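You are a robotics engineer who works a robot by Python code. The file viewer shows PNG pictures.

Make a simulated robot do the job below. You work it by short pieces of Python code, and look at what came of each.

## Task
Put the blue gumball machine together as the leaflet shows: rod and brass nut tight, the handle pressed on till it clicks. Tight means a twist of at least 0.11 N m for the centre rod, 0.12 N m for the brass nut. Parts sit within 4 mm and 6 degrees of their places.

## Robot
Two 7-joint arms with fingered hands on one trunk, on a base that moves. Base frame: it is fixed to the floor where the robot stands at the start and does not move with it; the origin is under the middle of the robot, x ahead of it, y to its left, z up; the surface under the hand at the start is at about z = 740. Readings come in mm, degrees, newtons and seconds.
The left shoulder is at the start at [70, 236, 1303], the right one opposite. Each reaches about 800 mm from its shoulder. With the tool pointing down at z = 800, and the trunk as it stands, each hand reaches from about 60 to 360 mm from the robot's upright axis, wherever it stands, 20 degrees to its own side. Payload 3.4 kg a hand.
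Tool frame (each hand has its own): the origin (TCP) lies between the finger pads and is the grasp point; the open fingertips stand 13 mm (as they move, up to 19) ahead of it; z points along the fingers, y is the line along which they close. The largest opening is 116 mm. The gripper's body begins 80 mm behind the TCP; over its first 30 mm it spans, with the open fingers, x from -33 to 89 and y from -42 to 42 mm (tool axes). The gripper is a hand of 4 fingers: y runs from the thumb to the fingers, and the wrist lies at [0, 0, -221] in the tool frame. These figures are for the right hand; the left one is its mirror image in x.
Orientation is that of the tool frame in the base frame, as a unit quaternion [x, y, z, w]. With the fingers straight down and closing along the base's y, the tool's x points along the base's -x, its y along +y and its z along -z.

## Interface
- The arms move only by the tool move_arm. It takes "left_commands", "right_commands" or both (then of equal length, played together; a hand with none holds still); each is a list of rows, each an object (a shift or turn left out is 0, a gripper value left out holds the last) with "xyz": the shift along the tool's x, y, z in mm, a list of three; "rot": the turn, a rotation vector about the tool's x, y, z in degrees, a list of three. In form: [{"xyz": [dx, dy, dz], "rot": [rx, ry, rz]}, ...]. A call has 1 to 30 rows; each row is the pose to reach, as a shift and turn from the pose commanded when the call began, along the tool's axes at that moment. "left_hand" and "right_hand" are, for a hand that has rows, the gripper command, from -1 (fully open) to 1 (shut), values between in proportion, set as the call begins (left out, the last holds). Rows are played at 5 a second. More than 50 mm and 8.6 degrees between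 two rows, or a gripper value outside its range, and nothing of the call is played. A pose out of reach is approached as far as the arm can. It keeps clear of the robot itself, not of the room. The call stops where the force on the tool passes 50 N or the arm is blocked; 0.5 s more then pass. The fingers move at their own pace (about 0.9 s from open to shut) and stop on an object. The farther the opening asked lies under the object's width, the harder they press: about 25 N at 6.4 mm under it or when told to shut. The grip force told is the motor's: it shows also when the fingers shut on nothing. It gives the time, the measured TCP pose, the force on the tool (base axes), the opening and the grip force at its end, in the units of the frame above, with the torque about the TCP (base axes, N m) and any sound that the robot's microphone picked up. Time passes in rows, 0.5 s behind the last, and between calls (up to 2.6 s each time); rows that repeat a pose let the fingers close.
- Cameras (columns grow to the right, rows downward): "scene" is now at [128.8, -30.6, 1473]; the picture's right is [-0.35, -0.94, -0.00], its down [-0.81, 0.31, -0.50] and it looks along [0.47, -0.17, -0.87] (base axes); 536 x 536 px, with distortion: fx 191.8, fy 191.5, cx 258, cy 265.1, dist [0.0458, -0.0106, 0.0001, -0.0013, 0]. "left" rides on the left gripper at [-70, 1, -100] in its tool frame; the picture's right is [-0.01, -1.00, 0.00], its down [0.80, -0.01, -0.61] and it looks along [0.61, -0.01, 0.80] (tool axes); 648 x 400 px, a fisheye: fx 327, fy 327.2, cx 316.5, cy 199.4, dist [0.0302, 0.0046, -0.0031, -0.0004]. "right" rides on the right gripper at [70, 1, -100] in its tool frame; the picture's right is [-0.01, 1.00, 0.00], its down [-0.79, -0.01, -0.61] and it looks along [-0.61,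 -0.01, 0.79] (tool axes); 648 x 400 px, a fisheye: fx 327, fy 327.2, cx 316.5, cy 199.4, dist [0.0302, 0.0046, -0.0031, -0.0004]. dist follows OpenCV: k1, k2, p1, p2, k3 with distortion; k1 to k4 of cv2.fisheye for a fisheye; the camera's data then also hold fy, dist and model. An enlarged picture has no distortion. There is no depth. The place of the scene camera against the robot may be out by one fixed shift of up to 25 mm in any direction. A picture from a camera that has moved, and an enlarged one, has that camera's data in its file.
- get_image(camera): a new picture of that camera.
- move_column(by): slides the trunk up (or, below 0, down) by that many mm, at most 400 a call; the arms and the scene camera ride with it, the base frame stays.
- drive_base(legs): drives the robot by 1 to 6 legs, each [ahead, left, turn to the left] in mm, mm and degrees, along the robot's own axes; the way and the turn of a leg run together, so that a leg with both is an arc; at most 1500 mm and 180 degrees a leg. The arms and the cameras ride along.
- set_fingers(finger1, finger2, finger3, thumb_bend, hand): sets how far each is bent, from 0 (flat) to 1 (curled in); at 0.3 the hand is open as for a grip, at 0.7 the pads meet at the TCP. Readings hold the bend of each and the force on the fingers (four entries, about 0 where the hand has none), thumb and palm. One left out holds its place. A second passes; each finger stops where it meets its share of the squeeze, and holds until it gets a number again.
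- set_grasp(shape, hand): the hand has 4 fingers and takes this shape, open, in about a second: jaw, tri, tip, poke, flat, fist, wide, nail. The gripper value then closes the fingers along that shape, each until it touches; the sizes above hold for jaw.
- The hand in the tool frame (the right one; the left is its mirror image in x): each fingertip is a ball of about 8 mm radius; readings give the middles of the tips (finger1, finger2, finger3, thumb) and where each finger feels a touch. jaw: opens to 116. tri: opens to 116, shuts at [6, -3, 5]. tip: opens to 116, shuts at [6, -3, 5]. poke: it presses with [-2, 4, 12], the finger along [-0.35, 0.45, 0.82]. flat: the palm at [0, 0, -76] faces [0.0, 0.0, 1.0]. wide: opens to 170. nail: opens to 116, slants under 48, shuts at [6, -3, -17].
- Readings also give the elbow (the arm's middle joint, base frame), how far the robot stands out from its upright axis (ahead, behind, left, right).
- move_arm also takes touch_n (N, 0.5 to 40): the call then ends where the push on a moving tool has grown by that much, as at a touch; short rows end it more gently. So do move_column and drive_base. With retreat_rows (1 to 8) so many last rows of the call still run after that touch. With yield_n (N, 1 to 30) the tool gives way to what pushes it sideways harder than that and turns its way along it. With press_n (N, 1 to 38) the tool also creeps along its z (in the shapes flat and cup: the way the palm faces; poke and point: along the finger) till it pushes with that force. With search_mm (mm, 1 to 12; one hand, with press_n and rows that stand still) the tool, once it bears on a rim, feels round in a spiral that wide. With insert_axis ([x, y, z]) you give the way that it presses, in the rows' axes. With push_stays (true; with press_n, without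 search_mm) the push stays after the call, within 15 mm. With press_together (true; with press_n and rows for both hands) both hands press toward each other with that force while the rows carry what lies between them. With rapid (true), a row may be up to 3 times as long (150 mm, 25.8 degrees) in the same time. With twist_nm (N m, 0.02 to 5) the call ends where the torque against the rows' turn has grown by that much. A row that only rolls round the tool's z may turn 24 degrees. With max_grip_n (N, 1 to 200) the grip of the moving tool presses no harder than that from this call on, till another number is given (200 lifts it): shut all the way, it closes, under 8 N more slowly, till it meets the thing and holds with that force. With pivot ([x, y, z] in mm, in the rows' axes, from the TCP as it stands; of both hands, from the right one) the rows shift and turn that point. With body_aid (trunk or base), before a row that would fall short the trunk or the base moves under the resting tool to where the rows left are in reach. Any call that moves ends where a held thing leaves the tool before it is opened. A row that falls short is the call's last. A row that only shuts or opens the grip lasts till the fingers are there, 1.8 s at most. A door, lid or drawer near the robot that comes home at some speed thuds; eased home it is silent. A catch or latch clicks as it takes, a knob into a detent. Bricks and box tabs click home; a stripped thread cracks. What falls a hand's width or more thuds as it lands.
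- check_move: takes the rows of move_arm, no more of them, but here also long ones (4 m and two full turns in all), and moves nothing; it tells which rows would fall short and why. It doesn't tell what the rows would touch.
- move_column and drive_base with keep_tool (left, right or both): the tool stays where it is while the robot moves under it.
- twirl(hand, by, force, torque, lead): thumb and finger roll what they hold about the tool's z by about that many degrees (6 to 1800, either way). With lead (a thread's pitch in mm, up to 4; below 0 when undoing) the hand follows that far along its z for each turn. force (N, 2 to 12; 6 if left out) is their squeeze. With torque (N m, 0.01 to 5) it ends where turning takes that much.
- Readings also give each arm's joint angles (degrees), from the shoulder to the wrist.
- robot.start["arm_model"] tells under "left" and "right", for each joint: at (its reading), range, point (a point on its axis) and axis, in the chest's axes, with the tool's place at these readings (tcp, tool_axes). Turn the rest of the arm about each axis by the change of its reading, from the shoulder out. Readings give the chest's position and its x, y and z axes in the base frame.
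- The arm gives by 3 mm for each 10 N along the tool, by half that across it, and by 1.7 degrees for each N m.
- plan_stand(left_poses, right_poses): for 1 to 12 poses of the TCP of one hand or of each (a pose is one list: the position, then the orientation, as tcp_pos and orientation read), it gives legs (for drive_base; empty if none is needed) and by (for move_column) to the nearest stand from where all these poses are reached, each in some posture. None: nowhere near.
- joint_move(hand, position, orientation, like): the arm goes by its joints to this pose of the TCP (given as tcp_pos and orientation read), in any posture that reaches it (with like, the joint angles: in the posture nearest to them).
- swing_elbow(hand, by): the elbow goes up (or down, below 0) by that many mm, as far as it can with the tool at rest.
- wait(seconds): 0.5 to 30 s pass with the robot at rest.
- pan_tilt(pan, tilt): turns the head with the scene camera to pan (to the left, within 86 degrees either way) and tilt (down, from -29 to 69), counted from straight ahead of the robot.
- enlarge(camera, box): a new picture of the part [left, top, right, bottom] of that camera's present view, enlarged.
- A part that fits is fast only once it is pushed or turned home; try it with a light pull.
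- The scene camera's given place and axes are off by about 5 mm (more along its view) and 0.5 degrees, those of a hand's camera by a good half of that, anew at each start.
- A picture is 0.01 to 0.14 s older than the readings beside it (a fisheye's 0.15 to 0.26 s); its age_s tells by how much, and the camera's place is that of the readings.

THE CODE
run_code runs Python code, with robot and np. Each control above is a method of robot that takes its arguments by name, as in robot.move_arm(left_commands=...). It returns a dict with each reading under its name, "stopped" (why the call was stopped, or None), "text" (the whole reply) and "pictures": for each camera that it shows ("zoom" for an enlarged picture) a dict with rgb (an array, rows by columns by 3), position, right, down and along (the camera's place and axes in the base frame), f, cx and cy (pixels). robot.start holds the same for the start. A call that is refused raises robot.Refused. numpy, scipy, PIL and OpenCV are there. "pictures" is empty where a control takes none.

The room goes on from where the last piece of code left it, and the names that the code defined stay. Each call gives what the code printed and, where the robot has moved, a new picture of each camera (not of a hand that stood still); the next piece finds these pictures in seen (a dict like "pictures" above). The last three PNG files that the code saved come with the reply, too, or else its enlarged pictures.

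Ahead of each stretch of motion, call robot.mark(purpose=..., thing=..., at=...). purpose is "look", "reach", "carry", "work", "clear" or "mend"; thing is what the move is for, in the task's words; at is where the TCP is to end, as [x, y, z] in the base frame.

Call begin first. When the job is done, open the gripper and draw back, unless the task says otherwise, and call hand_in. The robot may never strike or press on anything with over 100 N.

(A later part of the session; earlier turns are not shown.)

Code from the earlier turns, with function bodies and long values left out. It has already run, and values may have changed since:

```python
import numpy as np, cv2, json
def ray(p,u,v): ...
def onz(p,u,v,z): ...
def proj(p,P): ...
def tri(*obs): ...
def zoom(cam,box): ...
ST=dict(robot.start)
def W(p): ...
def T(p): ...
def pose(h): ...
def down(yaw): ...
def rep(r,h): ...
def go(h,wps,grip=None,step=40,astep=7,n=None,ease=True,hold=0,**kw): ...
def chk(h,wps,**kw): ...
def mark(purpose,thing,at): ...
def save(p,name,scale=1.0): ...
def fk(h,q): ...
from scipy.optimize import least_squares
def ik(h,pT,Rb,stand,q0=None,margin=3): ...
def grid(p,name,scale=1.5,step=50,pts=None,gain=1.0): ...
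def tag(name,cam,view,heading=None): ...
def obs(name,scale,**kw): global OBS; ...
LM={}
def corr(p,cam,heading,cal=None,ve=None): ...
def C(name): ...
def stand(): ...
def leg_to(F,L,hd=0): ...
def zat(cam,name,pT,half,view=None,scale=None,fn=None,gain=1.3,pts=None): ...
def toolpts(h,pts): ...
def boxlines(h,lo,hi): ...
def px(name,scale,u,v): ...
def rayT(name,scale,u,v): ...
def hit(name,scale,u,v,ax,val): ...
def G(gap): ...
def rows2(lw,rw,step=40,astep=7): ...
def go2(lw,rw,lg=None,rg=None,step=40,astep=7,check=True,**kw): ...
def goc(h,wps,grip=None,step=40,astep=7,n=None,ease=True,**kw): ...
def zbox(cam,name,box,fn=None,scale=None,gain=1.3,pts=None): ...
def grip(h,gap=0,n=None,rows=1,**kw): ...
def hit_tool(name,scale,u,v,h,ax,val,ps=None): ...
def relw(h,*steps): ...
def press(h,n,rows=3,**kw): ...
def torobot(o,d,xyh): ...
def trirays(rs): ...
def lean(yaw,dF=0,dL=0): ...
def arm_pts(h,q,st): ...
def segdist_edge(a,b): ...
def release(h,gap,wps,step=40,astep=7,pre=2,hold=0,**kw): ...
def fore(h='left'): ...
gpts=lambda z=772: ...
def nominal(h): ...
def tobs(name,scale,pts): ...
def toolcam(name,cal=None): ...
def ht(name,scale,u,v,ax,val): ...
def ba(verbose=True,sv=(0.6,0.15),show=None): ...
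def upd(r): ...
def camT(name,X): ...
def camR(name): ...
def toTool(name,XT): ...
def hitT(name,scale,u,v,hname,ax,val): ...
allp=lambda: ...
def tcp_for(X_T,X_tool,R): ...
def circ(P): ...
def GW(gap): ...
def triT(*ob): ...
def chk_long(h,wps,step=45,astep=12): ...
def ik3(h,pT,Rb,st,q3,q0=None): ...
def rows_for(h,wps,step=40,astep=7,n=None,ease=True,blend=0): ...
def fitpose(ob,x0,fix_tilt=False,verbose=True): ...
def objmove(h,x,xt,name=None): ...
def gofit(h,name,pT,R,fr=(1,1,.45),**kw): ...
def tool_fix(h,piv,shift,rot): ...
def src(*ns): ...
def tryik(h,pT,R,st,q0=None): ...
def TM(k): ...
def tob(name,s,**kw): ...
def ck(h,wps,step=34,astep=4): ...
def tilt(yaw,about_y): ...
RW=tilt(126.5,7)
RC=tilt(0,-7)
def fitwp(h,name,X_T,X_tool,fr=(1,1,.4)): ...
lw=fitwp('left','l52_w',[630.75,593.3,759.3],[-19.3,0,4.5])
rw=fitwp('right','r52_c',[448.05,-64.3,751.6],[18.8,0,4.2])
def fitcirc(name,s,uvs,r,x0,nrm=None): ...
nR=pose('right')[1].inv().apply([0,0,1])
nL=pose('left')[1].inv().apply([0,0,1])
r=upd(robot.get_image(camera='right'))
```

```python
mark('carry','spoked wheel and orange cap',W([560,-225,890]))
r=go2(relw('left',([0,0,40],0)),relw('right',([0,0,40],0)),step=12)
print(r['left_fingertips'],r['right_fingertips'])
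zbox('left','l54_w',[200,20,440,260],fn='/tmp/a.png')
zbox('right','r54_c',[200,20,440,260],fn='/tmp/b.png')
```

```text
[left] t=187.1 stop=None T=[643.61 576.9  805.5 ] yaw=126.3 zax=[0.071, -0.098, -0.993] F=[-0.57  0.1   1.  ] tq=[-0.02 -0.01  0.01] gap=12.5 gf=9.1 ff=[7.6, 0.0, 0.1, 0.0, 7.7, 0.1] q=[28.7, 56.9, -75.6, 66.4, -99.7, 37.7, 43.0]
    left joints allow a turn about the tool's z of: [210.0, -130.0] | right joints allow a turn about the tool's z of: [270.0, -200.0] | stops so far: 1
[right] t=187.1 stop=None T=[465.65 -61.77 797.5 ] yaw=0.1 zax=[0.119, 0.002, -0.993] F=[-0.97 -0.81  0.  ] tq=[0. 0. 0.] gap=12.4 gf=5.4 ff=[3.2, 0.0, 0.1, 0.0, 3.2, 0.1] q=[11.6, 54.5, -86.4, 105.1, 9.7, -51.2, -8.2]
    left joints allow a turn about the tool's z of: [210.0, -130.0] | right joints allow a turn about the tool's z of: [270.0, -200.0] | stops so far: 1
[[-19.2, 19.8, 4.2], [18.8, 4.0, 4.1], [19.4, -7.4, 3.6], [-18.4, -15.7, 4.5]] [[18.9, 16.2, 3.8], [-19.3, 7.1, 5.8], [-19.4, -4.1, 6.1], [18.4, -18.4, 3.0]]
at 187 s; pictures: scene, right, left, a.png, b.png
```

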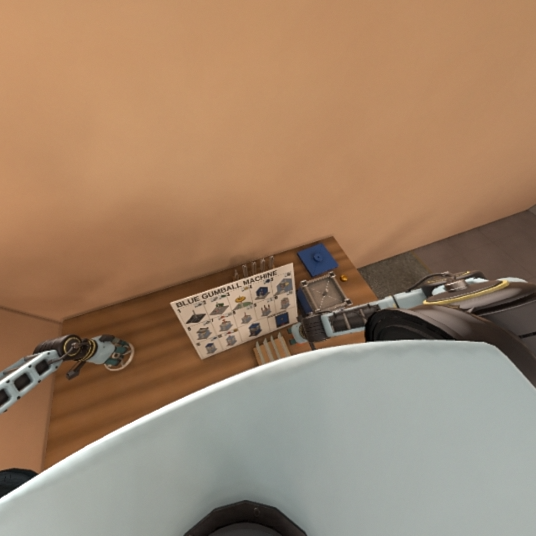

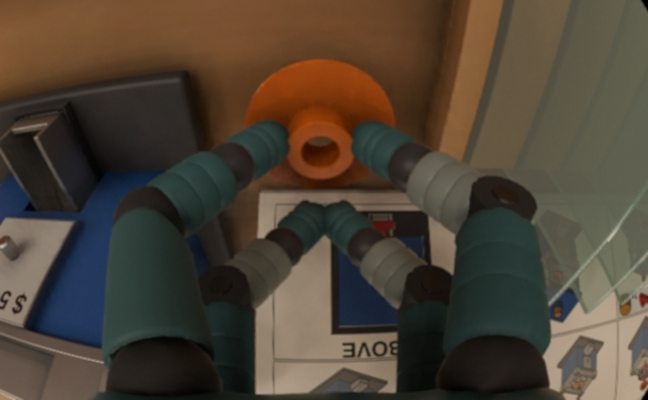

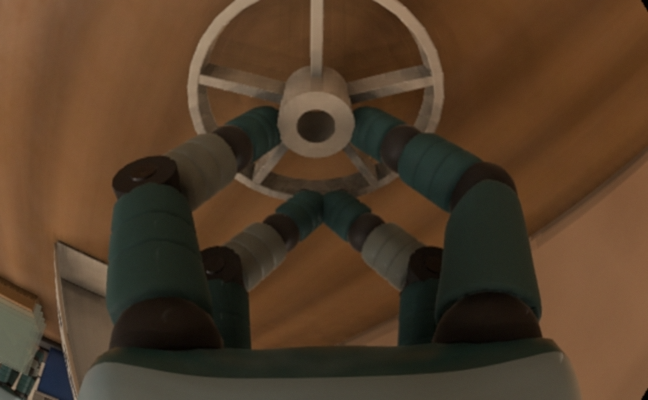

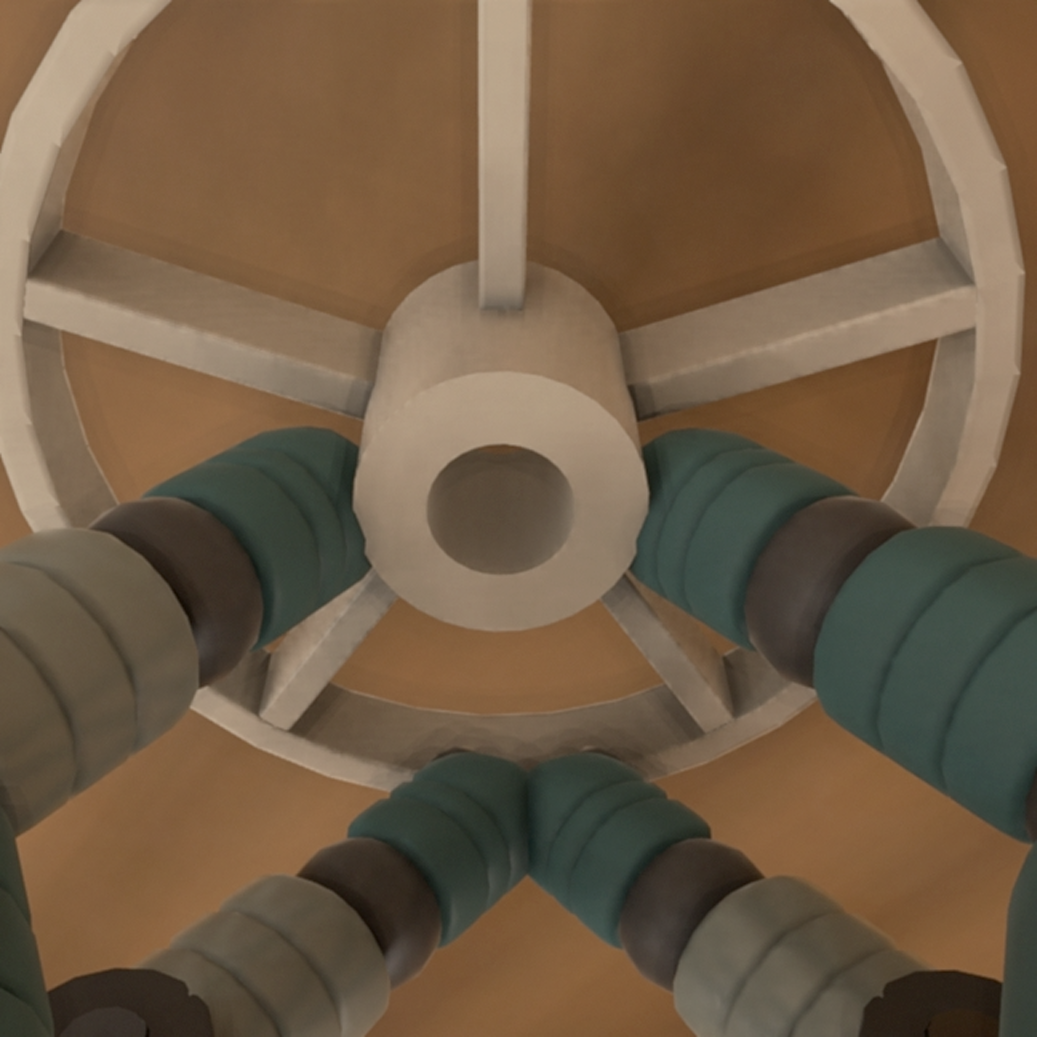

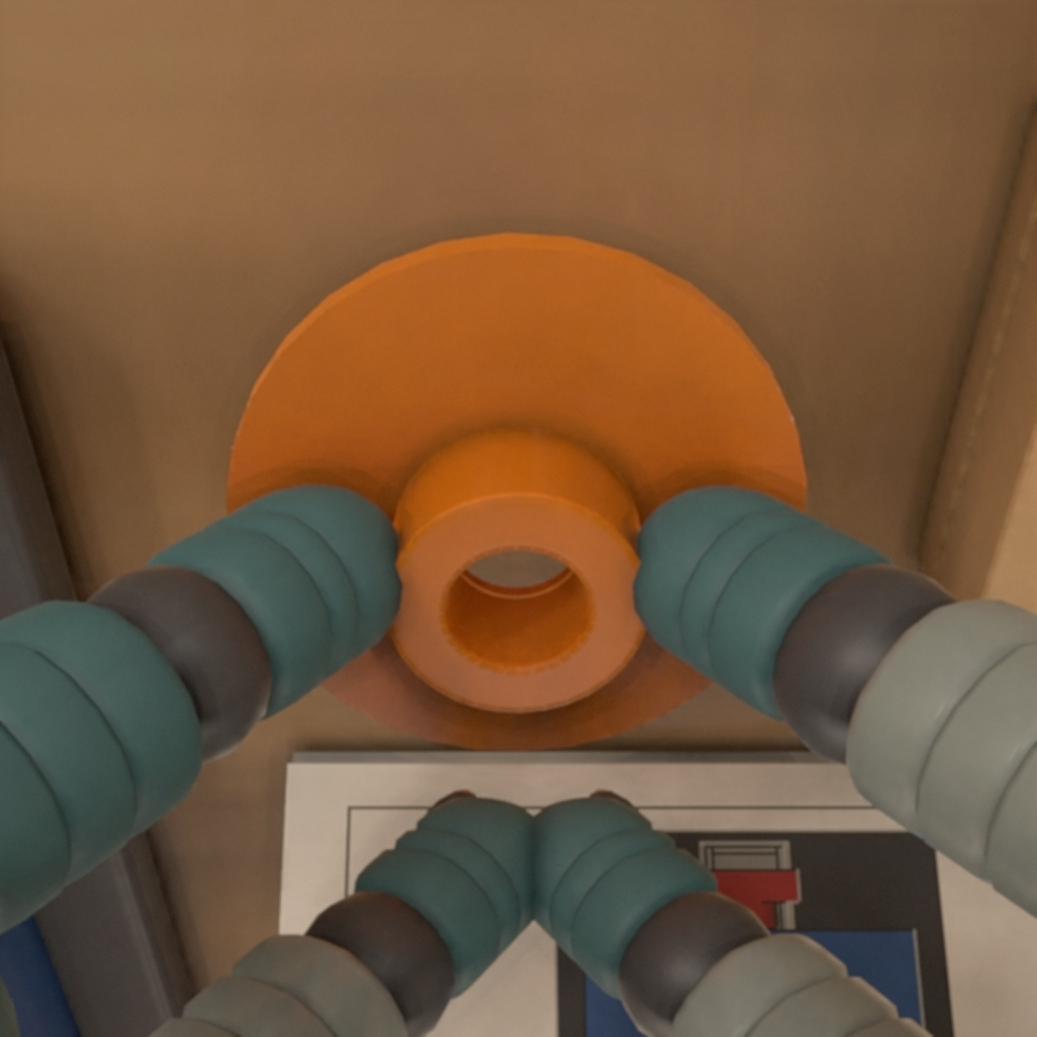

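```python
lw=[(W([618,560,880]),RW),(W([560,455,938]),RW),(W([540,300,947]),RW),(W([540,230,947]),RW)]
rw=[(W([465,-65,880]),RC),(W([480,-78,945]),RC)]
r=go2(lw,rw,step=42)
if r is not None:
    r=upd(robot.drive_base(legs=[leg_to(220,-200,0)]));print(r['stopped'],stand(),T(pose('left')[0]),T(pose('right')[0]))
    WT=np.array([-21.6,1.8,-1.4])   # wheel hub top in the tool
    p=tcp_for([557.6,-210.4,942],WT,RW)
    r=goc('left',[(p+[0,0,4]+W([-15,25,0]),RW),(p,RW)],step=25,hold=1)
    zbox('left','l55_w',[200,0,440,240],fn='/tmp/a.png')
    zat('scene','s55_w',(557,-210,890),36,fn='/tmp/b.png')
```

```text
[left] t=190.7 stop=None T=[539.28 227.54 947.4 ] yaw=126.9 zax=[0.071, -0.099, -0.992] F=[ 0.35 -0.08 -0.3 ] tq=[ 0.04 -0.   -0.02] gap=11.7 gf=12.5 ff=[9.9, 0.0, 0.0, 0.0, 9.8, 0.0] q=[29.9, 37.9, -81.7, 121.1, -148.4, 81.4, 117.6]
    left joints allow a turn about the tool's z of: [340.0, -70.0] | right joints allow a turn about the tool's z of: [190.0, -170.0] | stops so far: 1
[right] t=190.7 stop=None T=[477.91 -79.74 945.8 ] yaw=0.1 zax=[0.119, 0.002, -0.993] F=[-0.22  0.02 -1.4 ] tq=[-0.04  0.05  0.01] gap=12.3 gf=5.3 ff=[3.4, 0.0, 0.0, 0.0, 3.3, 0.0] q=[18.3, 76.8, -82.7, 138.1, 20.7, -63.3, -11.3]
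    left joints allow a turn about the tool's z of: [340.0, -70.0] | right joints allow a turn about the tool's z of: [190.0, -170.0] | stops so far: 1
stopped in leg 1: the robot was blocked (the scanner: something stands in the base's way); the commanded pose is now the measured one [ 224.62 -185.48 1401.8    -0.1 ] [ 493.84 -124.73  946.7 ] [ 431.55 -430.76  946.  ]
[left] t=199.7 stop=None T=[ 571.86 -226.55  942.8 ] yaw=126.2 zax=[0.073, -0.098, -0.992] F=[ 0.11 -0.28 -0.1 ] tq=[-0.02 -0.02  0.  ] gap=11.7 gf=12.3 ff=[10.3, 0.1, 0.0, 0.1, 10.1, 0.0] q=[37.1, 13.8, -78.8, 94.7, -143.7, 82.9, 112.0]
    left joints allow a turn about the tool's z of: [310.0, -70.0] | stops so far: 2
at 200 s; pictures: scene, right, left, a.png, b.png
```

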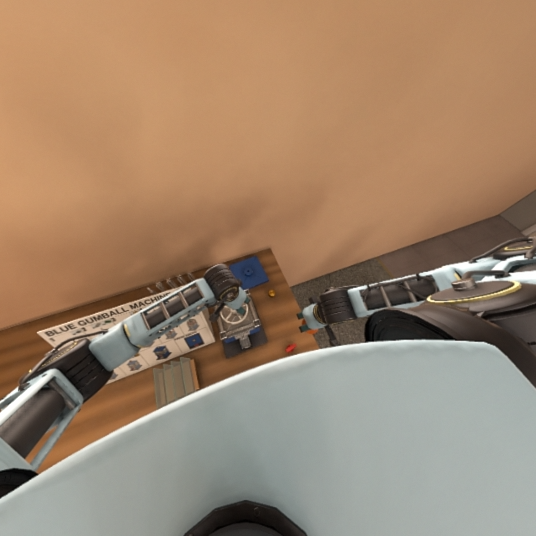

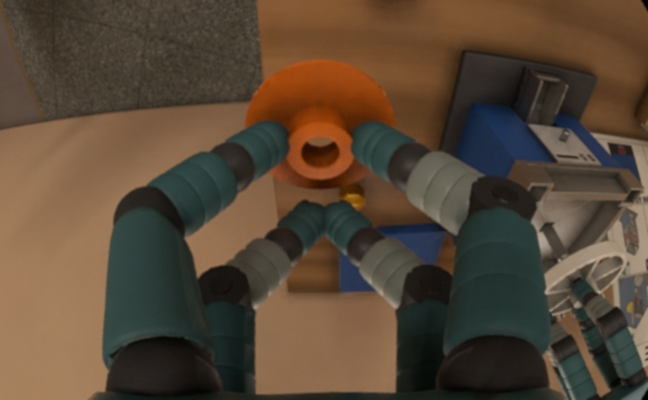

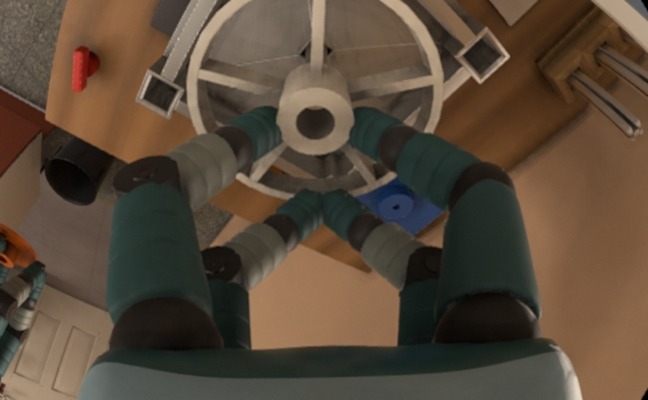

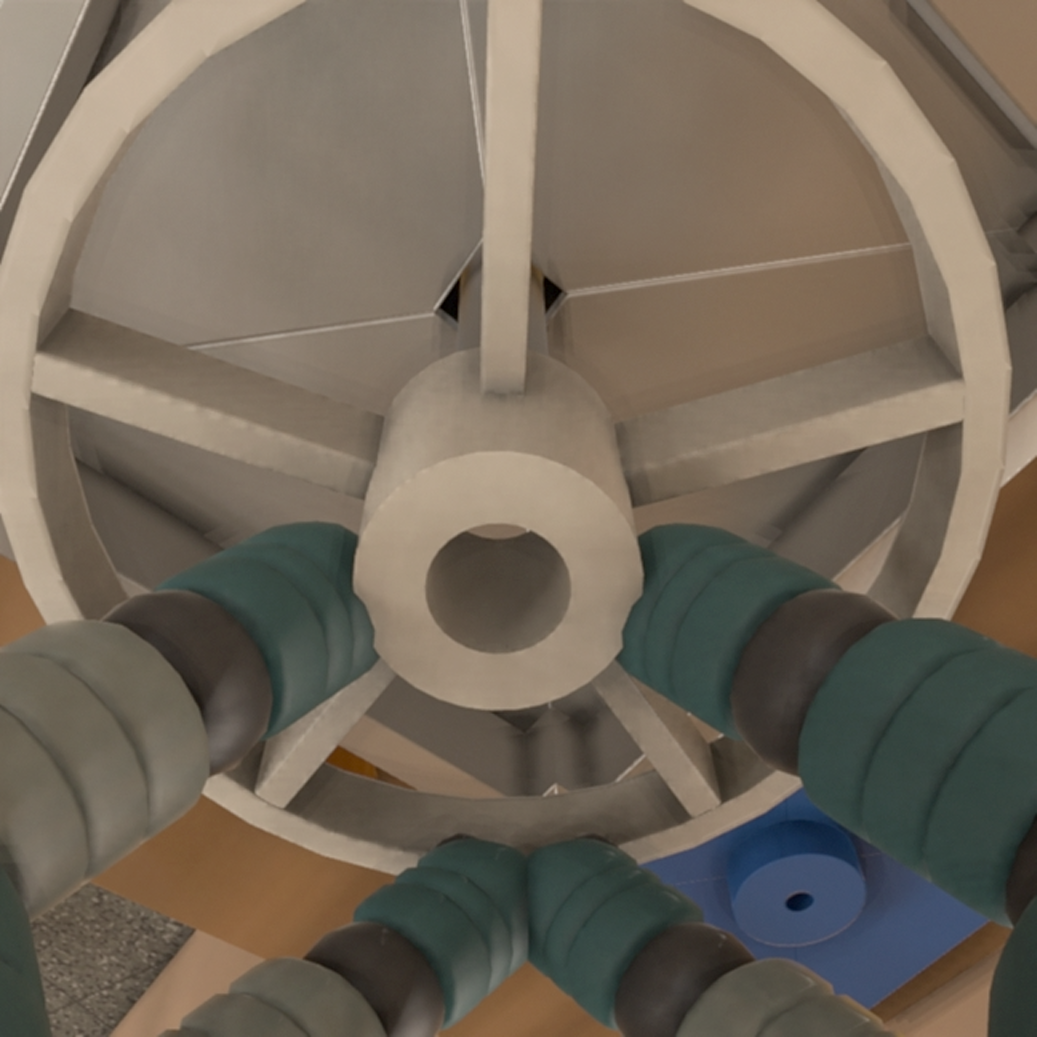

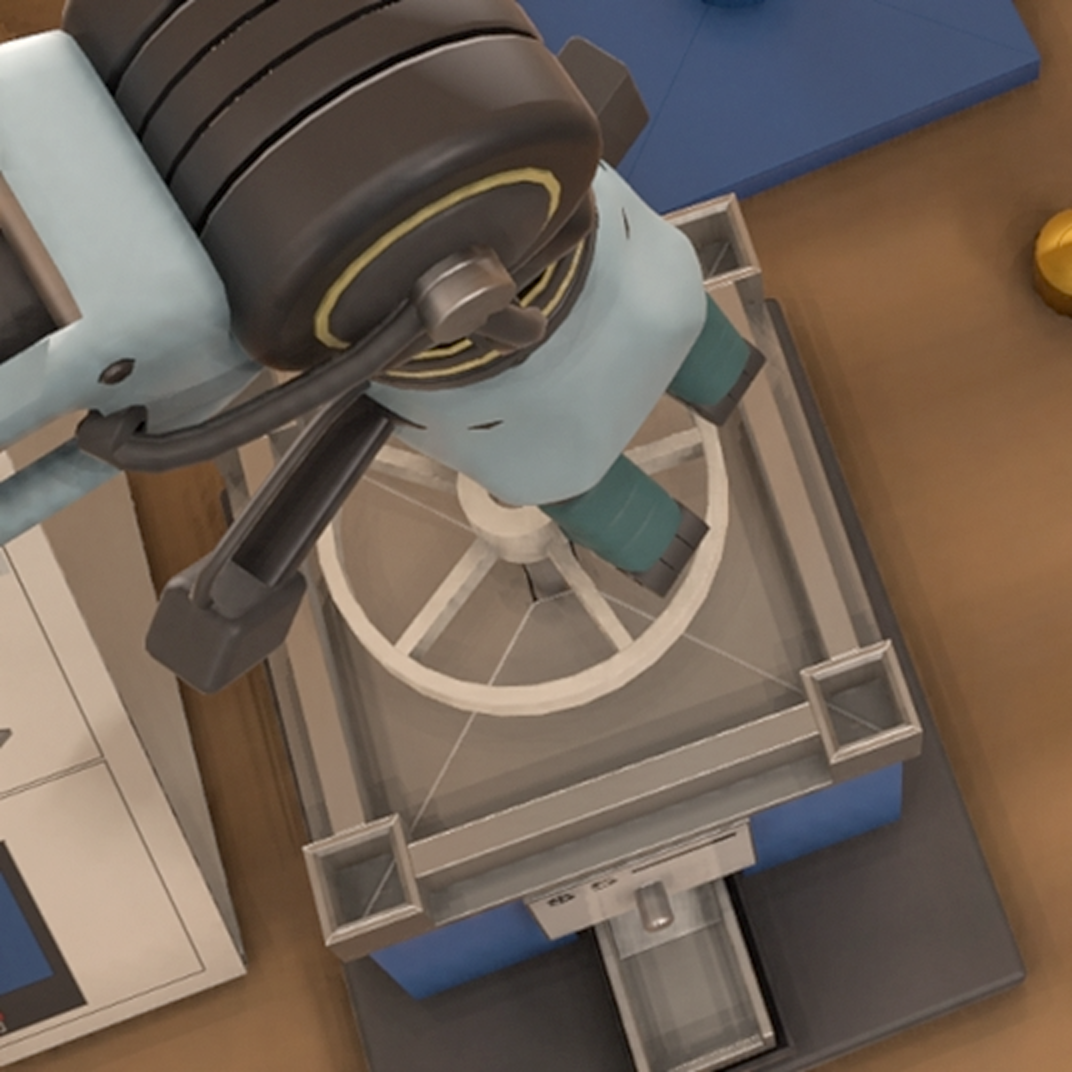

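```python
zbox('left','l55_all',[120,0,520,400],fn='/tmp/a.png')
zbox('right','r55_w',[510,160,648,298],fn='/tmp/b.png')
zbox('left','l55_posts',[520,10,648,138],fn='/tmp/c.png')
```

```text
at 200 s; pictures: a.png, b.png, c.png
```

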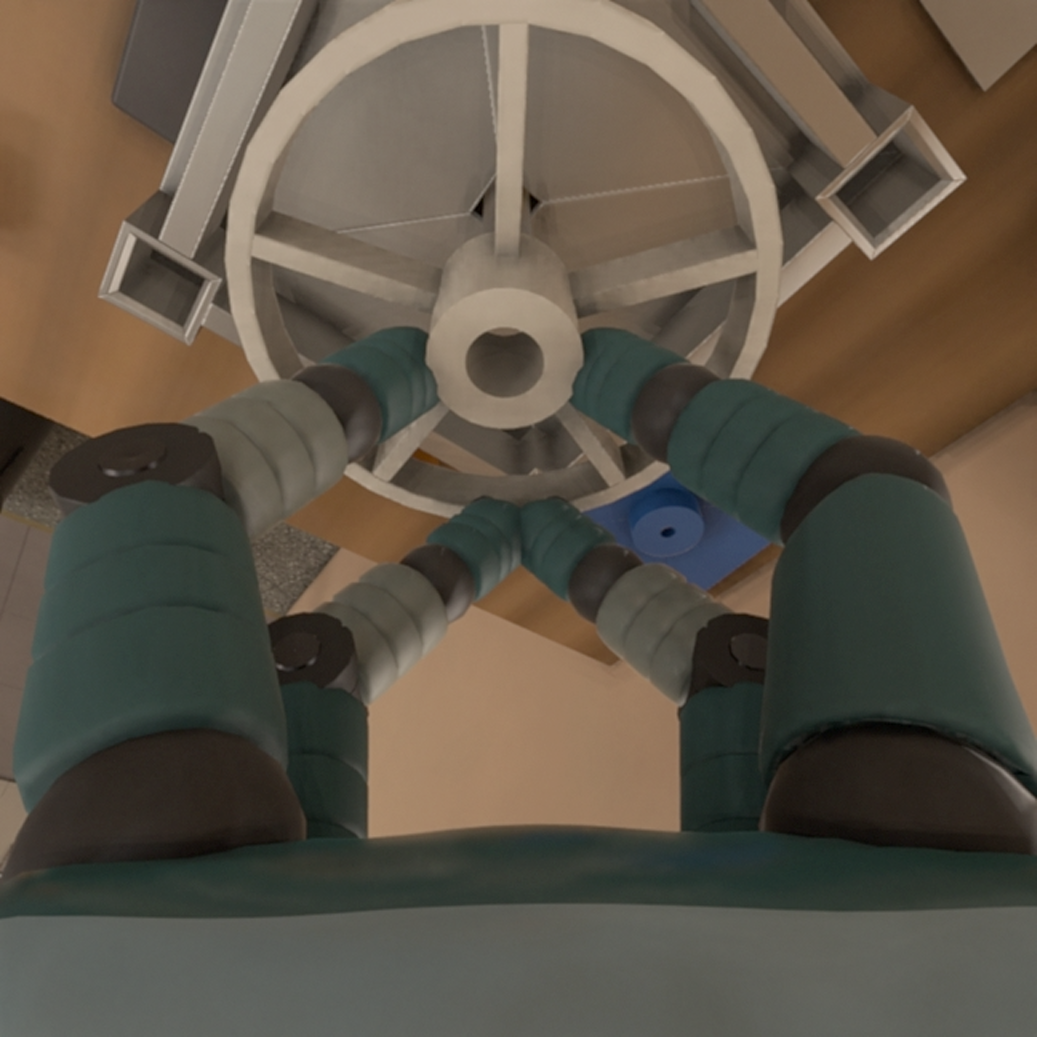

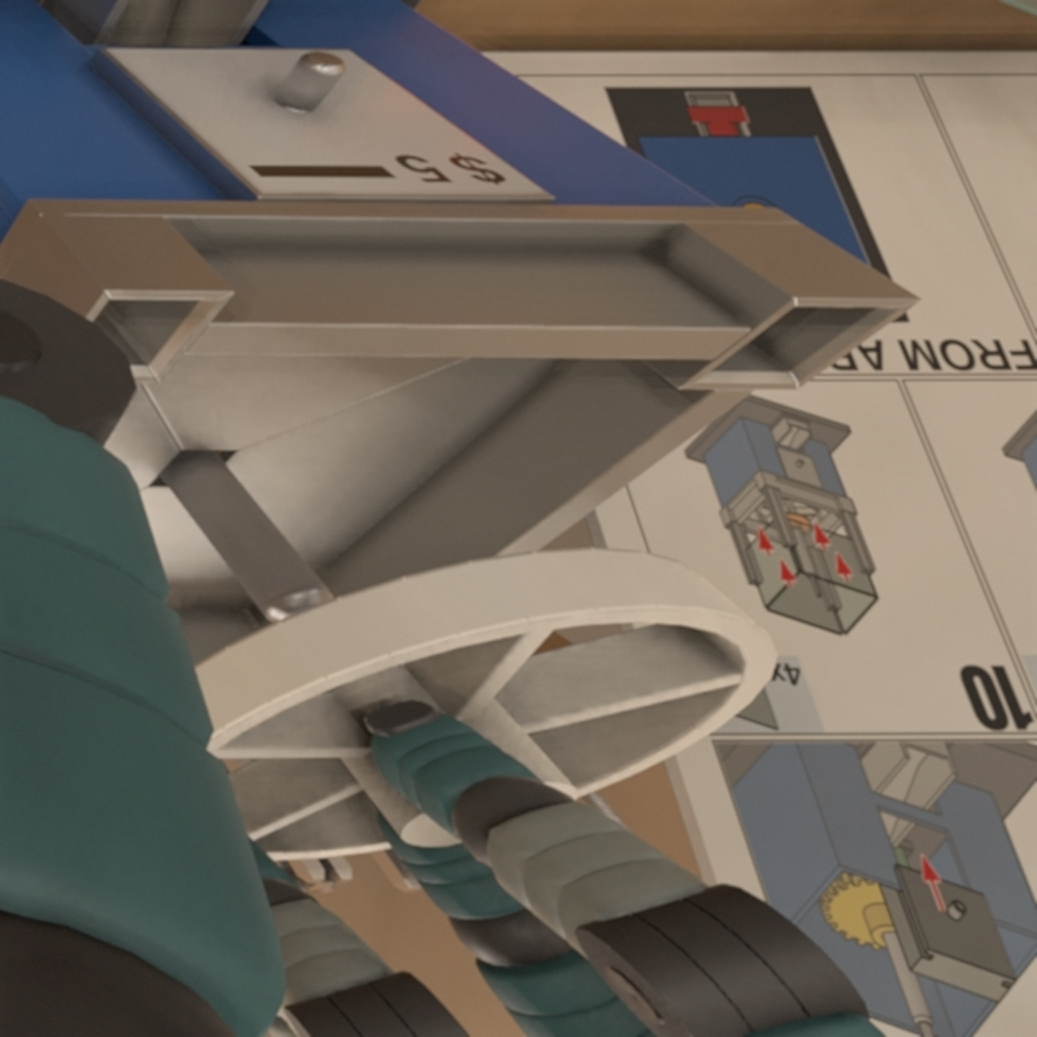

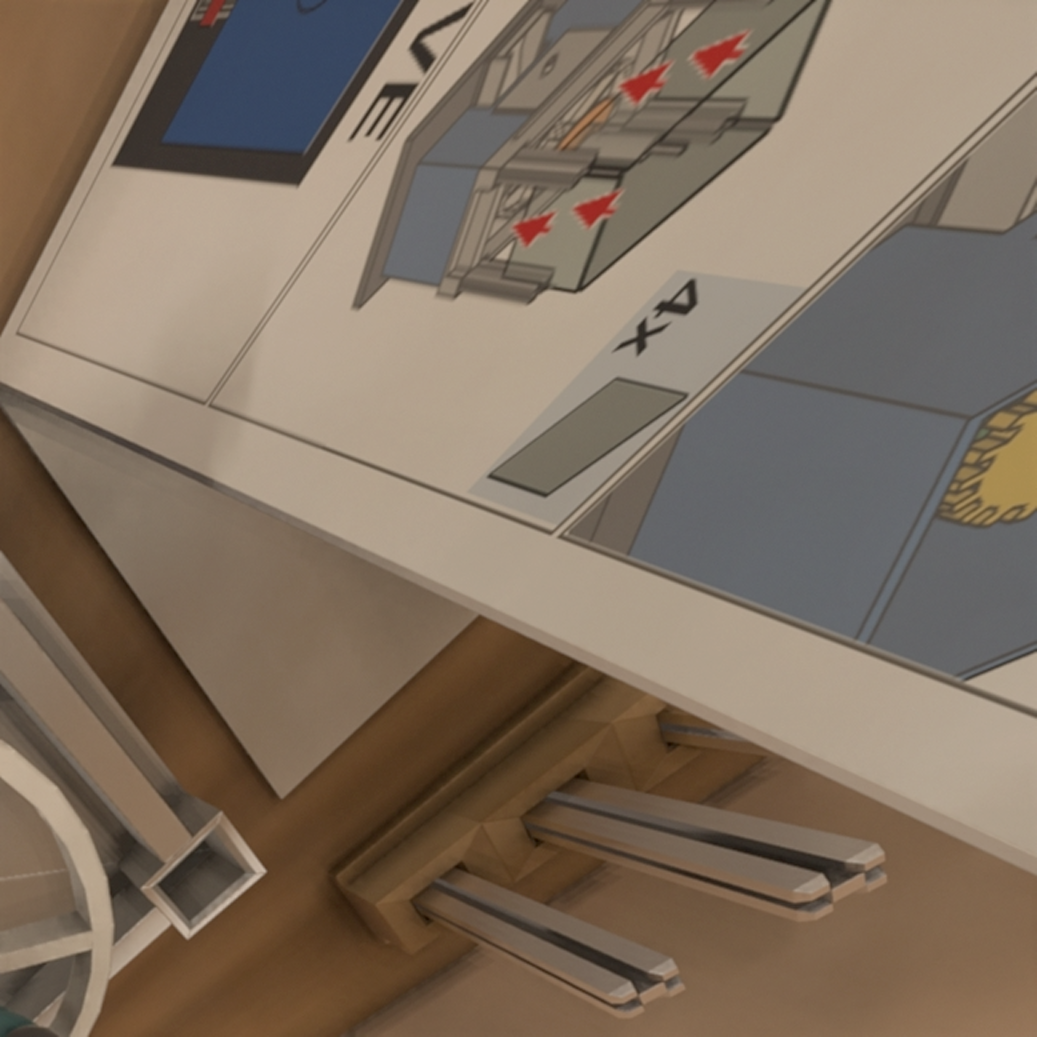

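```python
obs('l55_all',1.6,SNR_nr=(98,295),SNR_nl=(125,220),SNR_fl=(222,280),SNR_fr=(190,345),SFL_nr=(817,199),SFL_nl=(912,106),SFL_fl=(966,179),SFL_fr=(872,260),lid_hole=(668,532),pl_nr=(112,101))
obs('l55_w',1.6,Sh_nr=(435,313),Sh_fl=(567,293),lid_hole=(799,901))
obs('s51_box',2,Sh_nr=(544,533),Sh_nl=(493,550),Sh_fr=(531,486))
obs('r55_w',1.6,SNR_nr=(105,291),SNR_nl=(234,292),SNR_fl=(157,380),SNL_nr=(795,297),SNL_nl=(919,299),SNL_fl=(797,387),SNL_fr=(680,389),Sh_nr=(181,450),Sh_nl=(235,452))
obs('s55_w',2,SNL_fl=(303,847),SNL_fr=(398,815),SNL_nr=(423,912),SNL_nl=(327,945),SNR_fl=(801,670),SNR_fr=(888,641),SNR_nr=(921,730),SNR_nl=(833,760),SFR_fr=(734,193),SFR_nr=(760,271),Sh_nl=(533,603),pl_nr=(1024,976),lid_nr=(1038,61))
ba(sv=(1.1,0.15),verbose=False)
for k in sorted(LM):
    if k[0]=='S' or k=='tip': print(k,LM[k].round(1))
def fitcirc3(name,s,sets,x0,n0):
    """coaxial circles (pixels, radius, depth along the axis below the top): top centre and axis in the tool frame"""
    cam=toolcam(name);RS=[([ray(cam,*px('',s,*uv)) for uv in uvs],r,dz) for uvs,r,dz in sets]
    def f(x):
        n=np.array([x[3],x[4],-1]);n/=np.linalg.norm(n);res=[]
        for rays,r,dz in RS:
            c=x[:3]-n*dz;res+=[np.linalg.norm(o+d*((c-o)@n)/(d@n)-c)-r for o,d in rays]
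        return res
    s_=least_squares(f,np.r_[x0,-n0[0]/n0[2],-n0[1]/n0[2]]);n=np.array([s_.x[3],s_.x[4],-1]);return s_.x[:3],n/np.linalg.norm(n),np.abs(s_.fun).max()
c,n,e=fitcirc3('l55_all',1.6,[([(427,358),(505,287),(583,355),(505,429),(450,307),(560,307)],13.05,0),([(466,362),(505,328),(543,362),(505,398)],6.6,0),([(225,255),(243,157),(290,80),(380,17),(650,17),(720,82),(768,170),(782,250),(768,345),(248,360),(400,502),(620,497)],47.5,12)],WT,nL)
print(c,n,e);nT=T(camR('l55_all').apply(n));top=camT('l55_all',c);print('top',top,'axis',nT,'bottom',top-24*nT,'tcp fit',camT('l55_all',[0,0,0]),T(pose('left')[0]))
```

```text
SFL_fl [ 632.1 -138.4  882.1]
SFL_fr [ 632.5 -161.2  881. ]
SFL_nl [ 607.9 -138.3  884.2]
SFL_nr [ 609.1 -160.7  881.5]
SFR_fr [ 629.2 -285.2  883. ]
SFR_nr [ 607.1 -284.6  880.4]
SNL_fl [ 508.7 -135.5  880. ]
SNL_fr [ 508.3 -158.7  880.4]
SNL_nl [ 485.7 -135.4  879.9]
SNL_nr [ 485.1 -158.3  880.1]
SNR_fl [ 506.5 -260.   880. ]
SNR_fr [ 505.9 -282.5  880.7]
SNR_nl [ 483.5 -259.5  880.4]
SNR_nr [ 482.9 -282.5  880.5]
Sh_nl [ 551.8 -203.5  858. ]
Sh_nr [ 551.1 -217.   858.5]
tip [ 557.5 -210.2  911.3]
[-23.68   2.    -2.72] [ 0.11  0.   -0.99] 0.5723285373894385
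top [ 554.9  -207.01  943.57] axis [-0.01  0.01  1.  ] bottom [ 555.1  -207.26  919.57] tcp fit [ 570.59 -225.06  943.8 ] [ 571.86 -226.55  942.8 ]
at 200 s; pictures: none, as the robot has not moved
```

```python
WT=c.copy()
r=go('left',relw('left',([2.9,-3.3,-7],0),([2.9,-3.3,-63],0)),step=5,touch_n=3.5,ease=False)
zbox('left','l56_all',[120,0,520,400],fn='/tmp/a.png')
zbox('right','r56_w',[510,160,648,298],fn='/tmp/b.png')
```

```text
[left] t=202.0 stop=stopped in row 9 (left hand): the force on the tool changed by as much as was asked; the commanded pose now lies on the row's line, as far along as the tool got T=[ 576.31 -231.36  911.2 ] yaw=126.3 zax=[0.075, -0.101, -0.992] F=[-0.58 -0.44 -0.5 ] tq=[-0.02  0.    0.05] gap=11.3 gf=11.7 ff=[9.8, 0.0, 0.0, 0.0, 8.7, 0.0] q=[35.8, 11.6, -80.0, 87.5, -145.1, 77.8, 110.2]
    left joints allow a turn about the tool's z of: [310.0, -80.0] | stops so far: 2 | stopped in row 9 (left hand): the force on the tool changed by as much as was asked; the commanded pose now lies on the row's line, as far along as the tool got
at 202 s; pictures: scene, right, left, a.png, b.png
```

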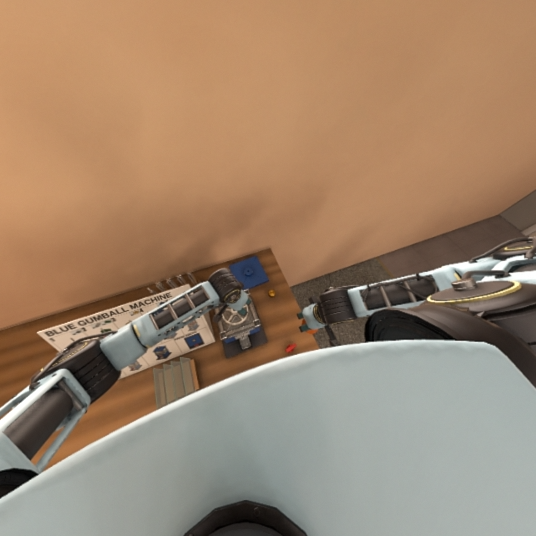

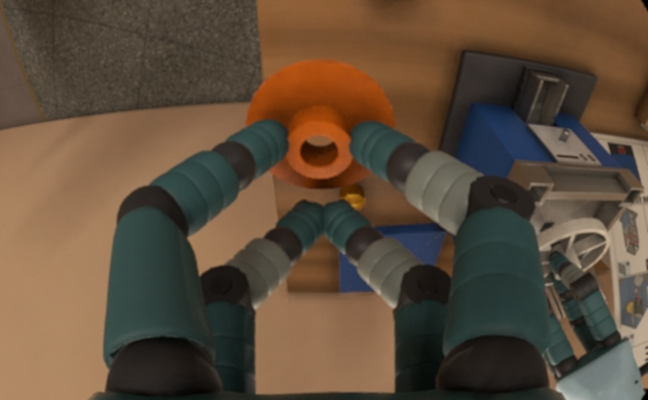

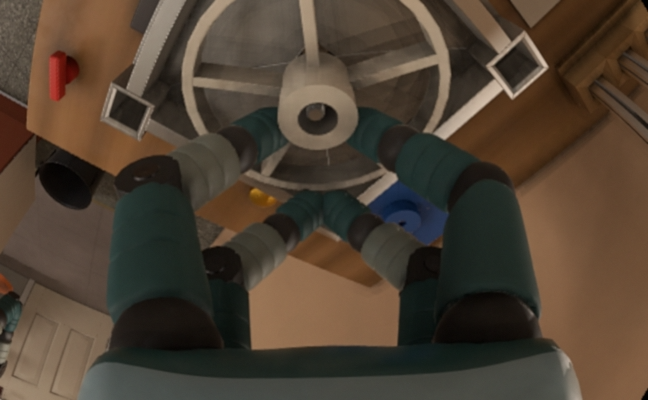

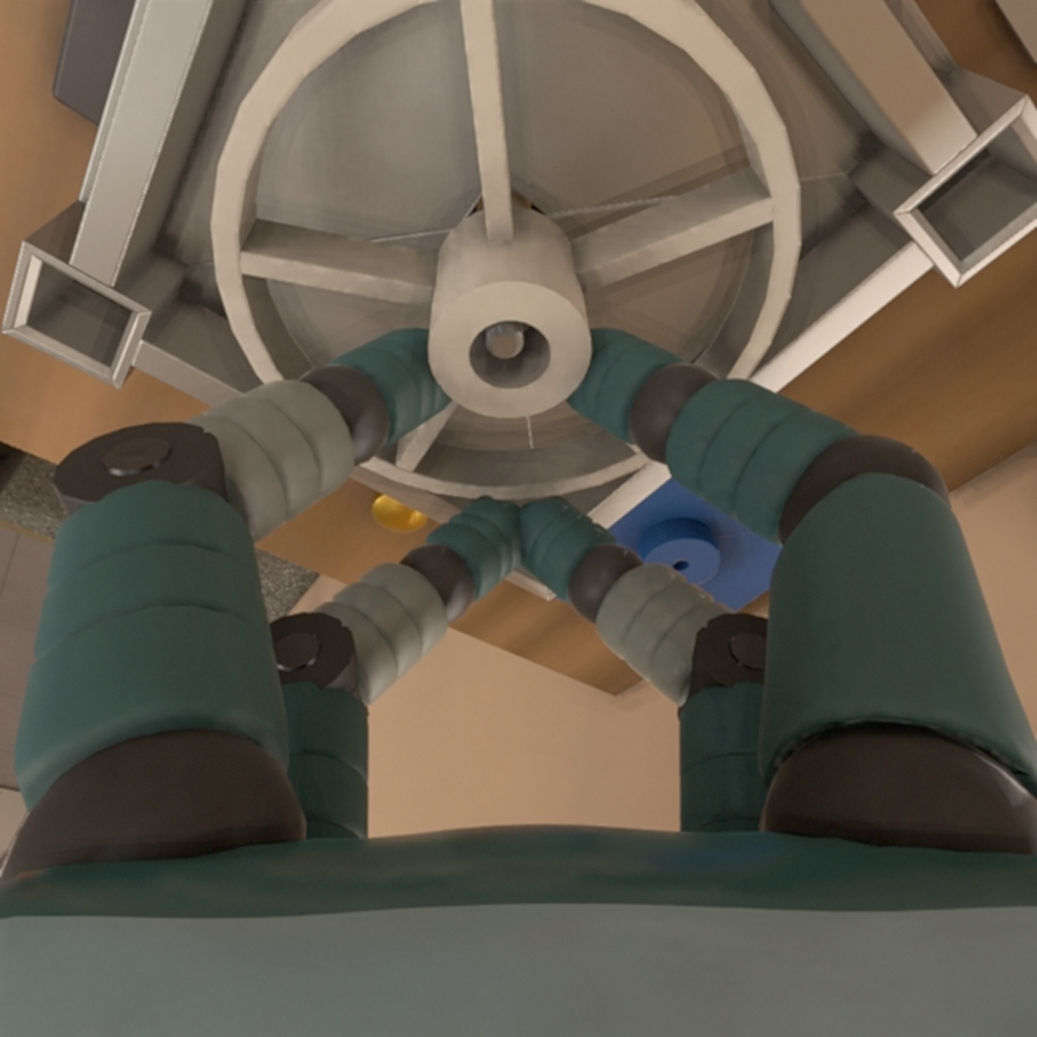

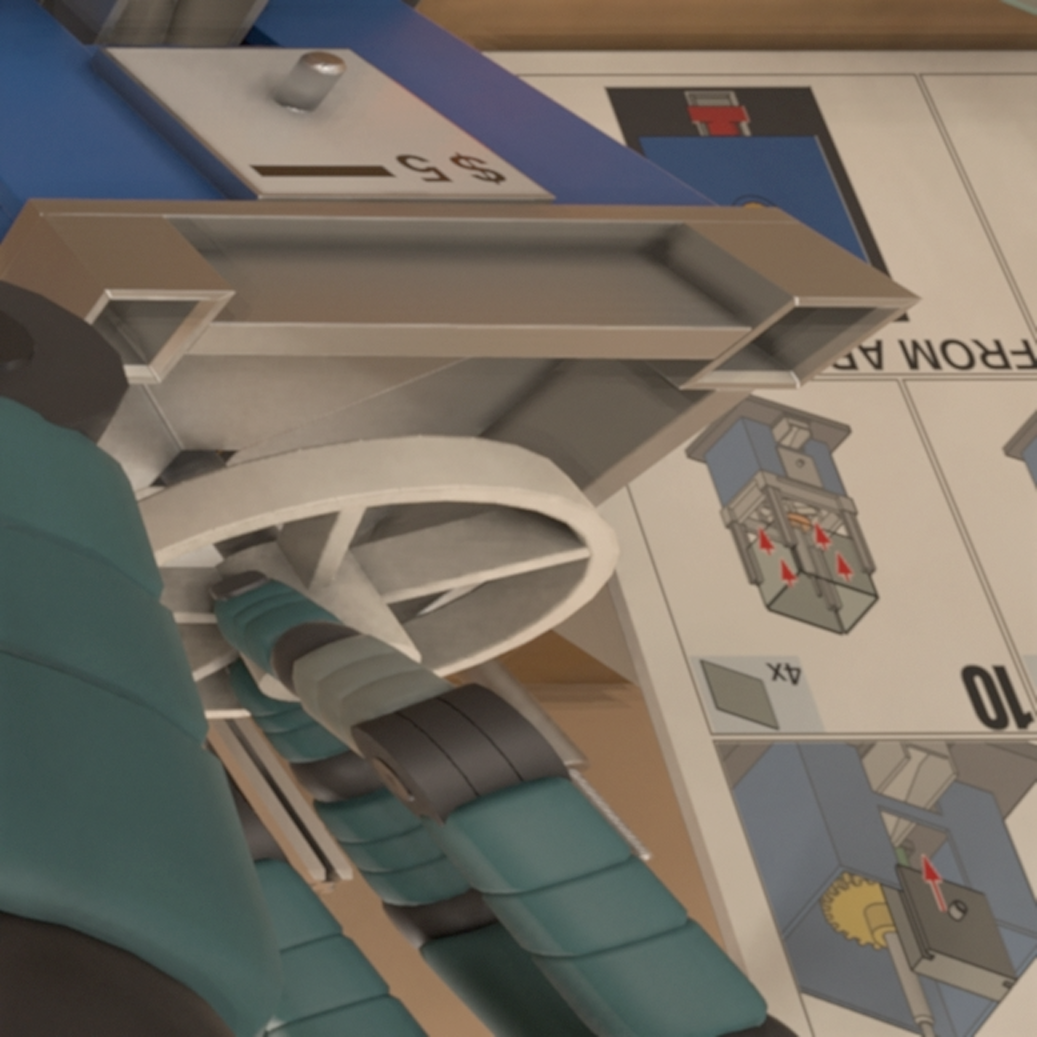

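```python
obs('l56_all',1.6,SNR_nr=(2,331),SNR_nl=(24,241),SNR_fl=(152,312),SNR_fr=(119,388),SFL_nr=(893,213),SFL_nl=(1028,95),SFL_fr=(957,286),lid_hole=(681,566),pl_nr=(54,95),tip=(506,344))
ba(sv=(1.1,0.15),verbose=False)
c,n,e=fitcirc3('l56_all',1.6,[([(428,348),(509,281),(591,345),(510,418),(450,303),(565,300)],13.05,0),([(469,354),(510,321),(551,353),(510,389)],6.6,0),([(211,228),(226,133),(270,48),(755,80),(790,150),(800,240),(787,305),(235,340),(430,490),(540,497),(630,477)],47.5,12)],WT,nL)
print(c,n,e);nT=T(camR('l56_all').apply(n));top=camT('l56_all',c);print('top',top,'axis',nT,'bottom',top-24*nT,'tcp fit',camT('l56_all',[0,0,0]),T(pose('left')[0]),LM['tip'])
print(ST['left_fingertips'],ST['right_fingertips'],ST['right_finger forces'])
```

```text
[-26.17   1.55  -5.46] [ 0.22 -0.01 -0.98] 0.9370509348263596
top [ 558.94 -210.81  912.8 ] axis [ 0.06 -0.07  1.  ] bottom [ 557.45 -209.16  888.91] tcp fit [ 575.93 -231.4   910.67] [ 576.31 -231.36  911.2 ] [ 557.65 -210.06  911.23]
[[-19.9, 17.8, 3.2], [18.8, 4.0, 4.1], [19.4, -7.4, 3.6], [-17.4, -15.6, 4.4]] [[18.9, 16.2, 3.8], [-19.2, 6.5, 7.3], [-19.3, -4.8, 7.1], [19.6, -19.0, 5.7]] [3.9, 0.0, 0.0, 0.1, 3.9, 0.0]
at 202 s; pictures: none, as the robot has not moved
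```

```python
r=go('left',relw('left',([-2.4,2.5,-3],0),([-2.4,2.5,-33],0)),step=4.5,touch_n=5,ease=False)
zbox('left','l57_all',[120,0,520,400],fn='/tmp/a.png')
zbox('right','r57_w',[510,160,648,298],fn='/tmp/b.png')
```

```text
[left] t=203.8 stop=stopped in row 6 (left hand): the force on the tool changed by as much as was asked; the commanded pose now lies on the row's line, as far along as the tool got T=[ 574.44 -228.76  894.4 ] yaw=126.3 zax=[0.076, -0.103, -0.992] F=[ 2.02 -4.9  -2.8 ] tq=[-0.09 -0.05  0.04] gap=11.2 gf=12.2 ff=[10.9, 0.0, 0.0, 0.0, 9.4, 0.0] q=[34.8, 11.4, -80.6, 85.2, -146.0, 75.2, 109.6]
    left joints allow a turn about the tool's z of: [310.0, -80.0] | stops so far: 2 | stopped in row 6 (left hand): the force on the tool changed by as much as was asked; the commanded pose now lies on the row's line, as far along as the tool got
at 204 s; pictures: scene, left, a.png, b.png
```

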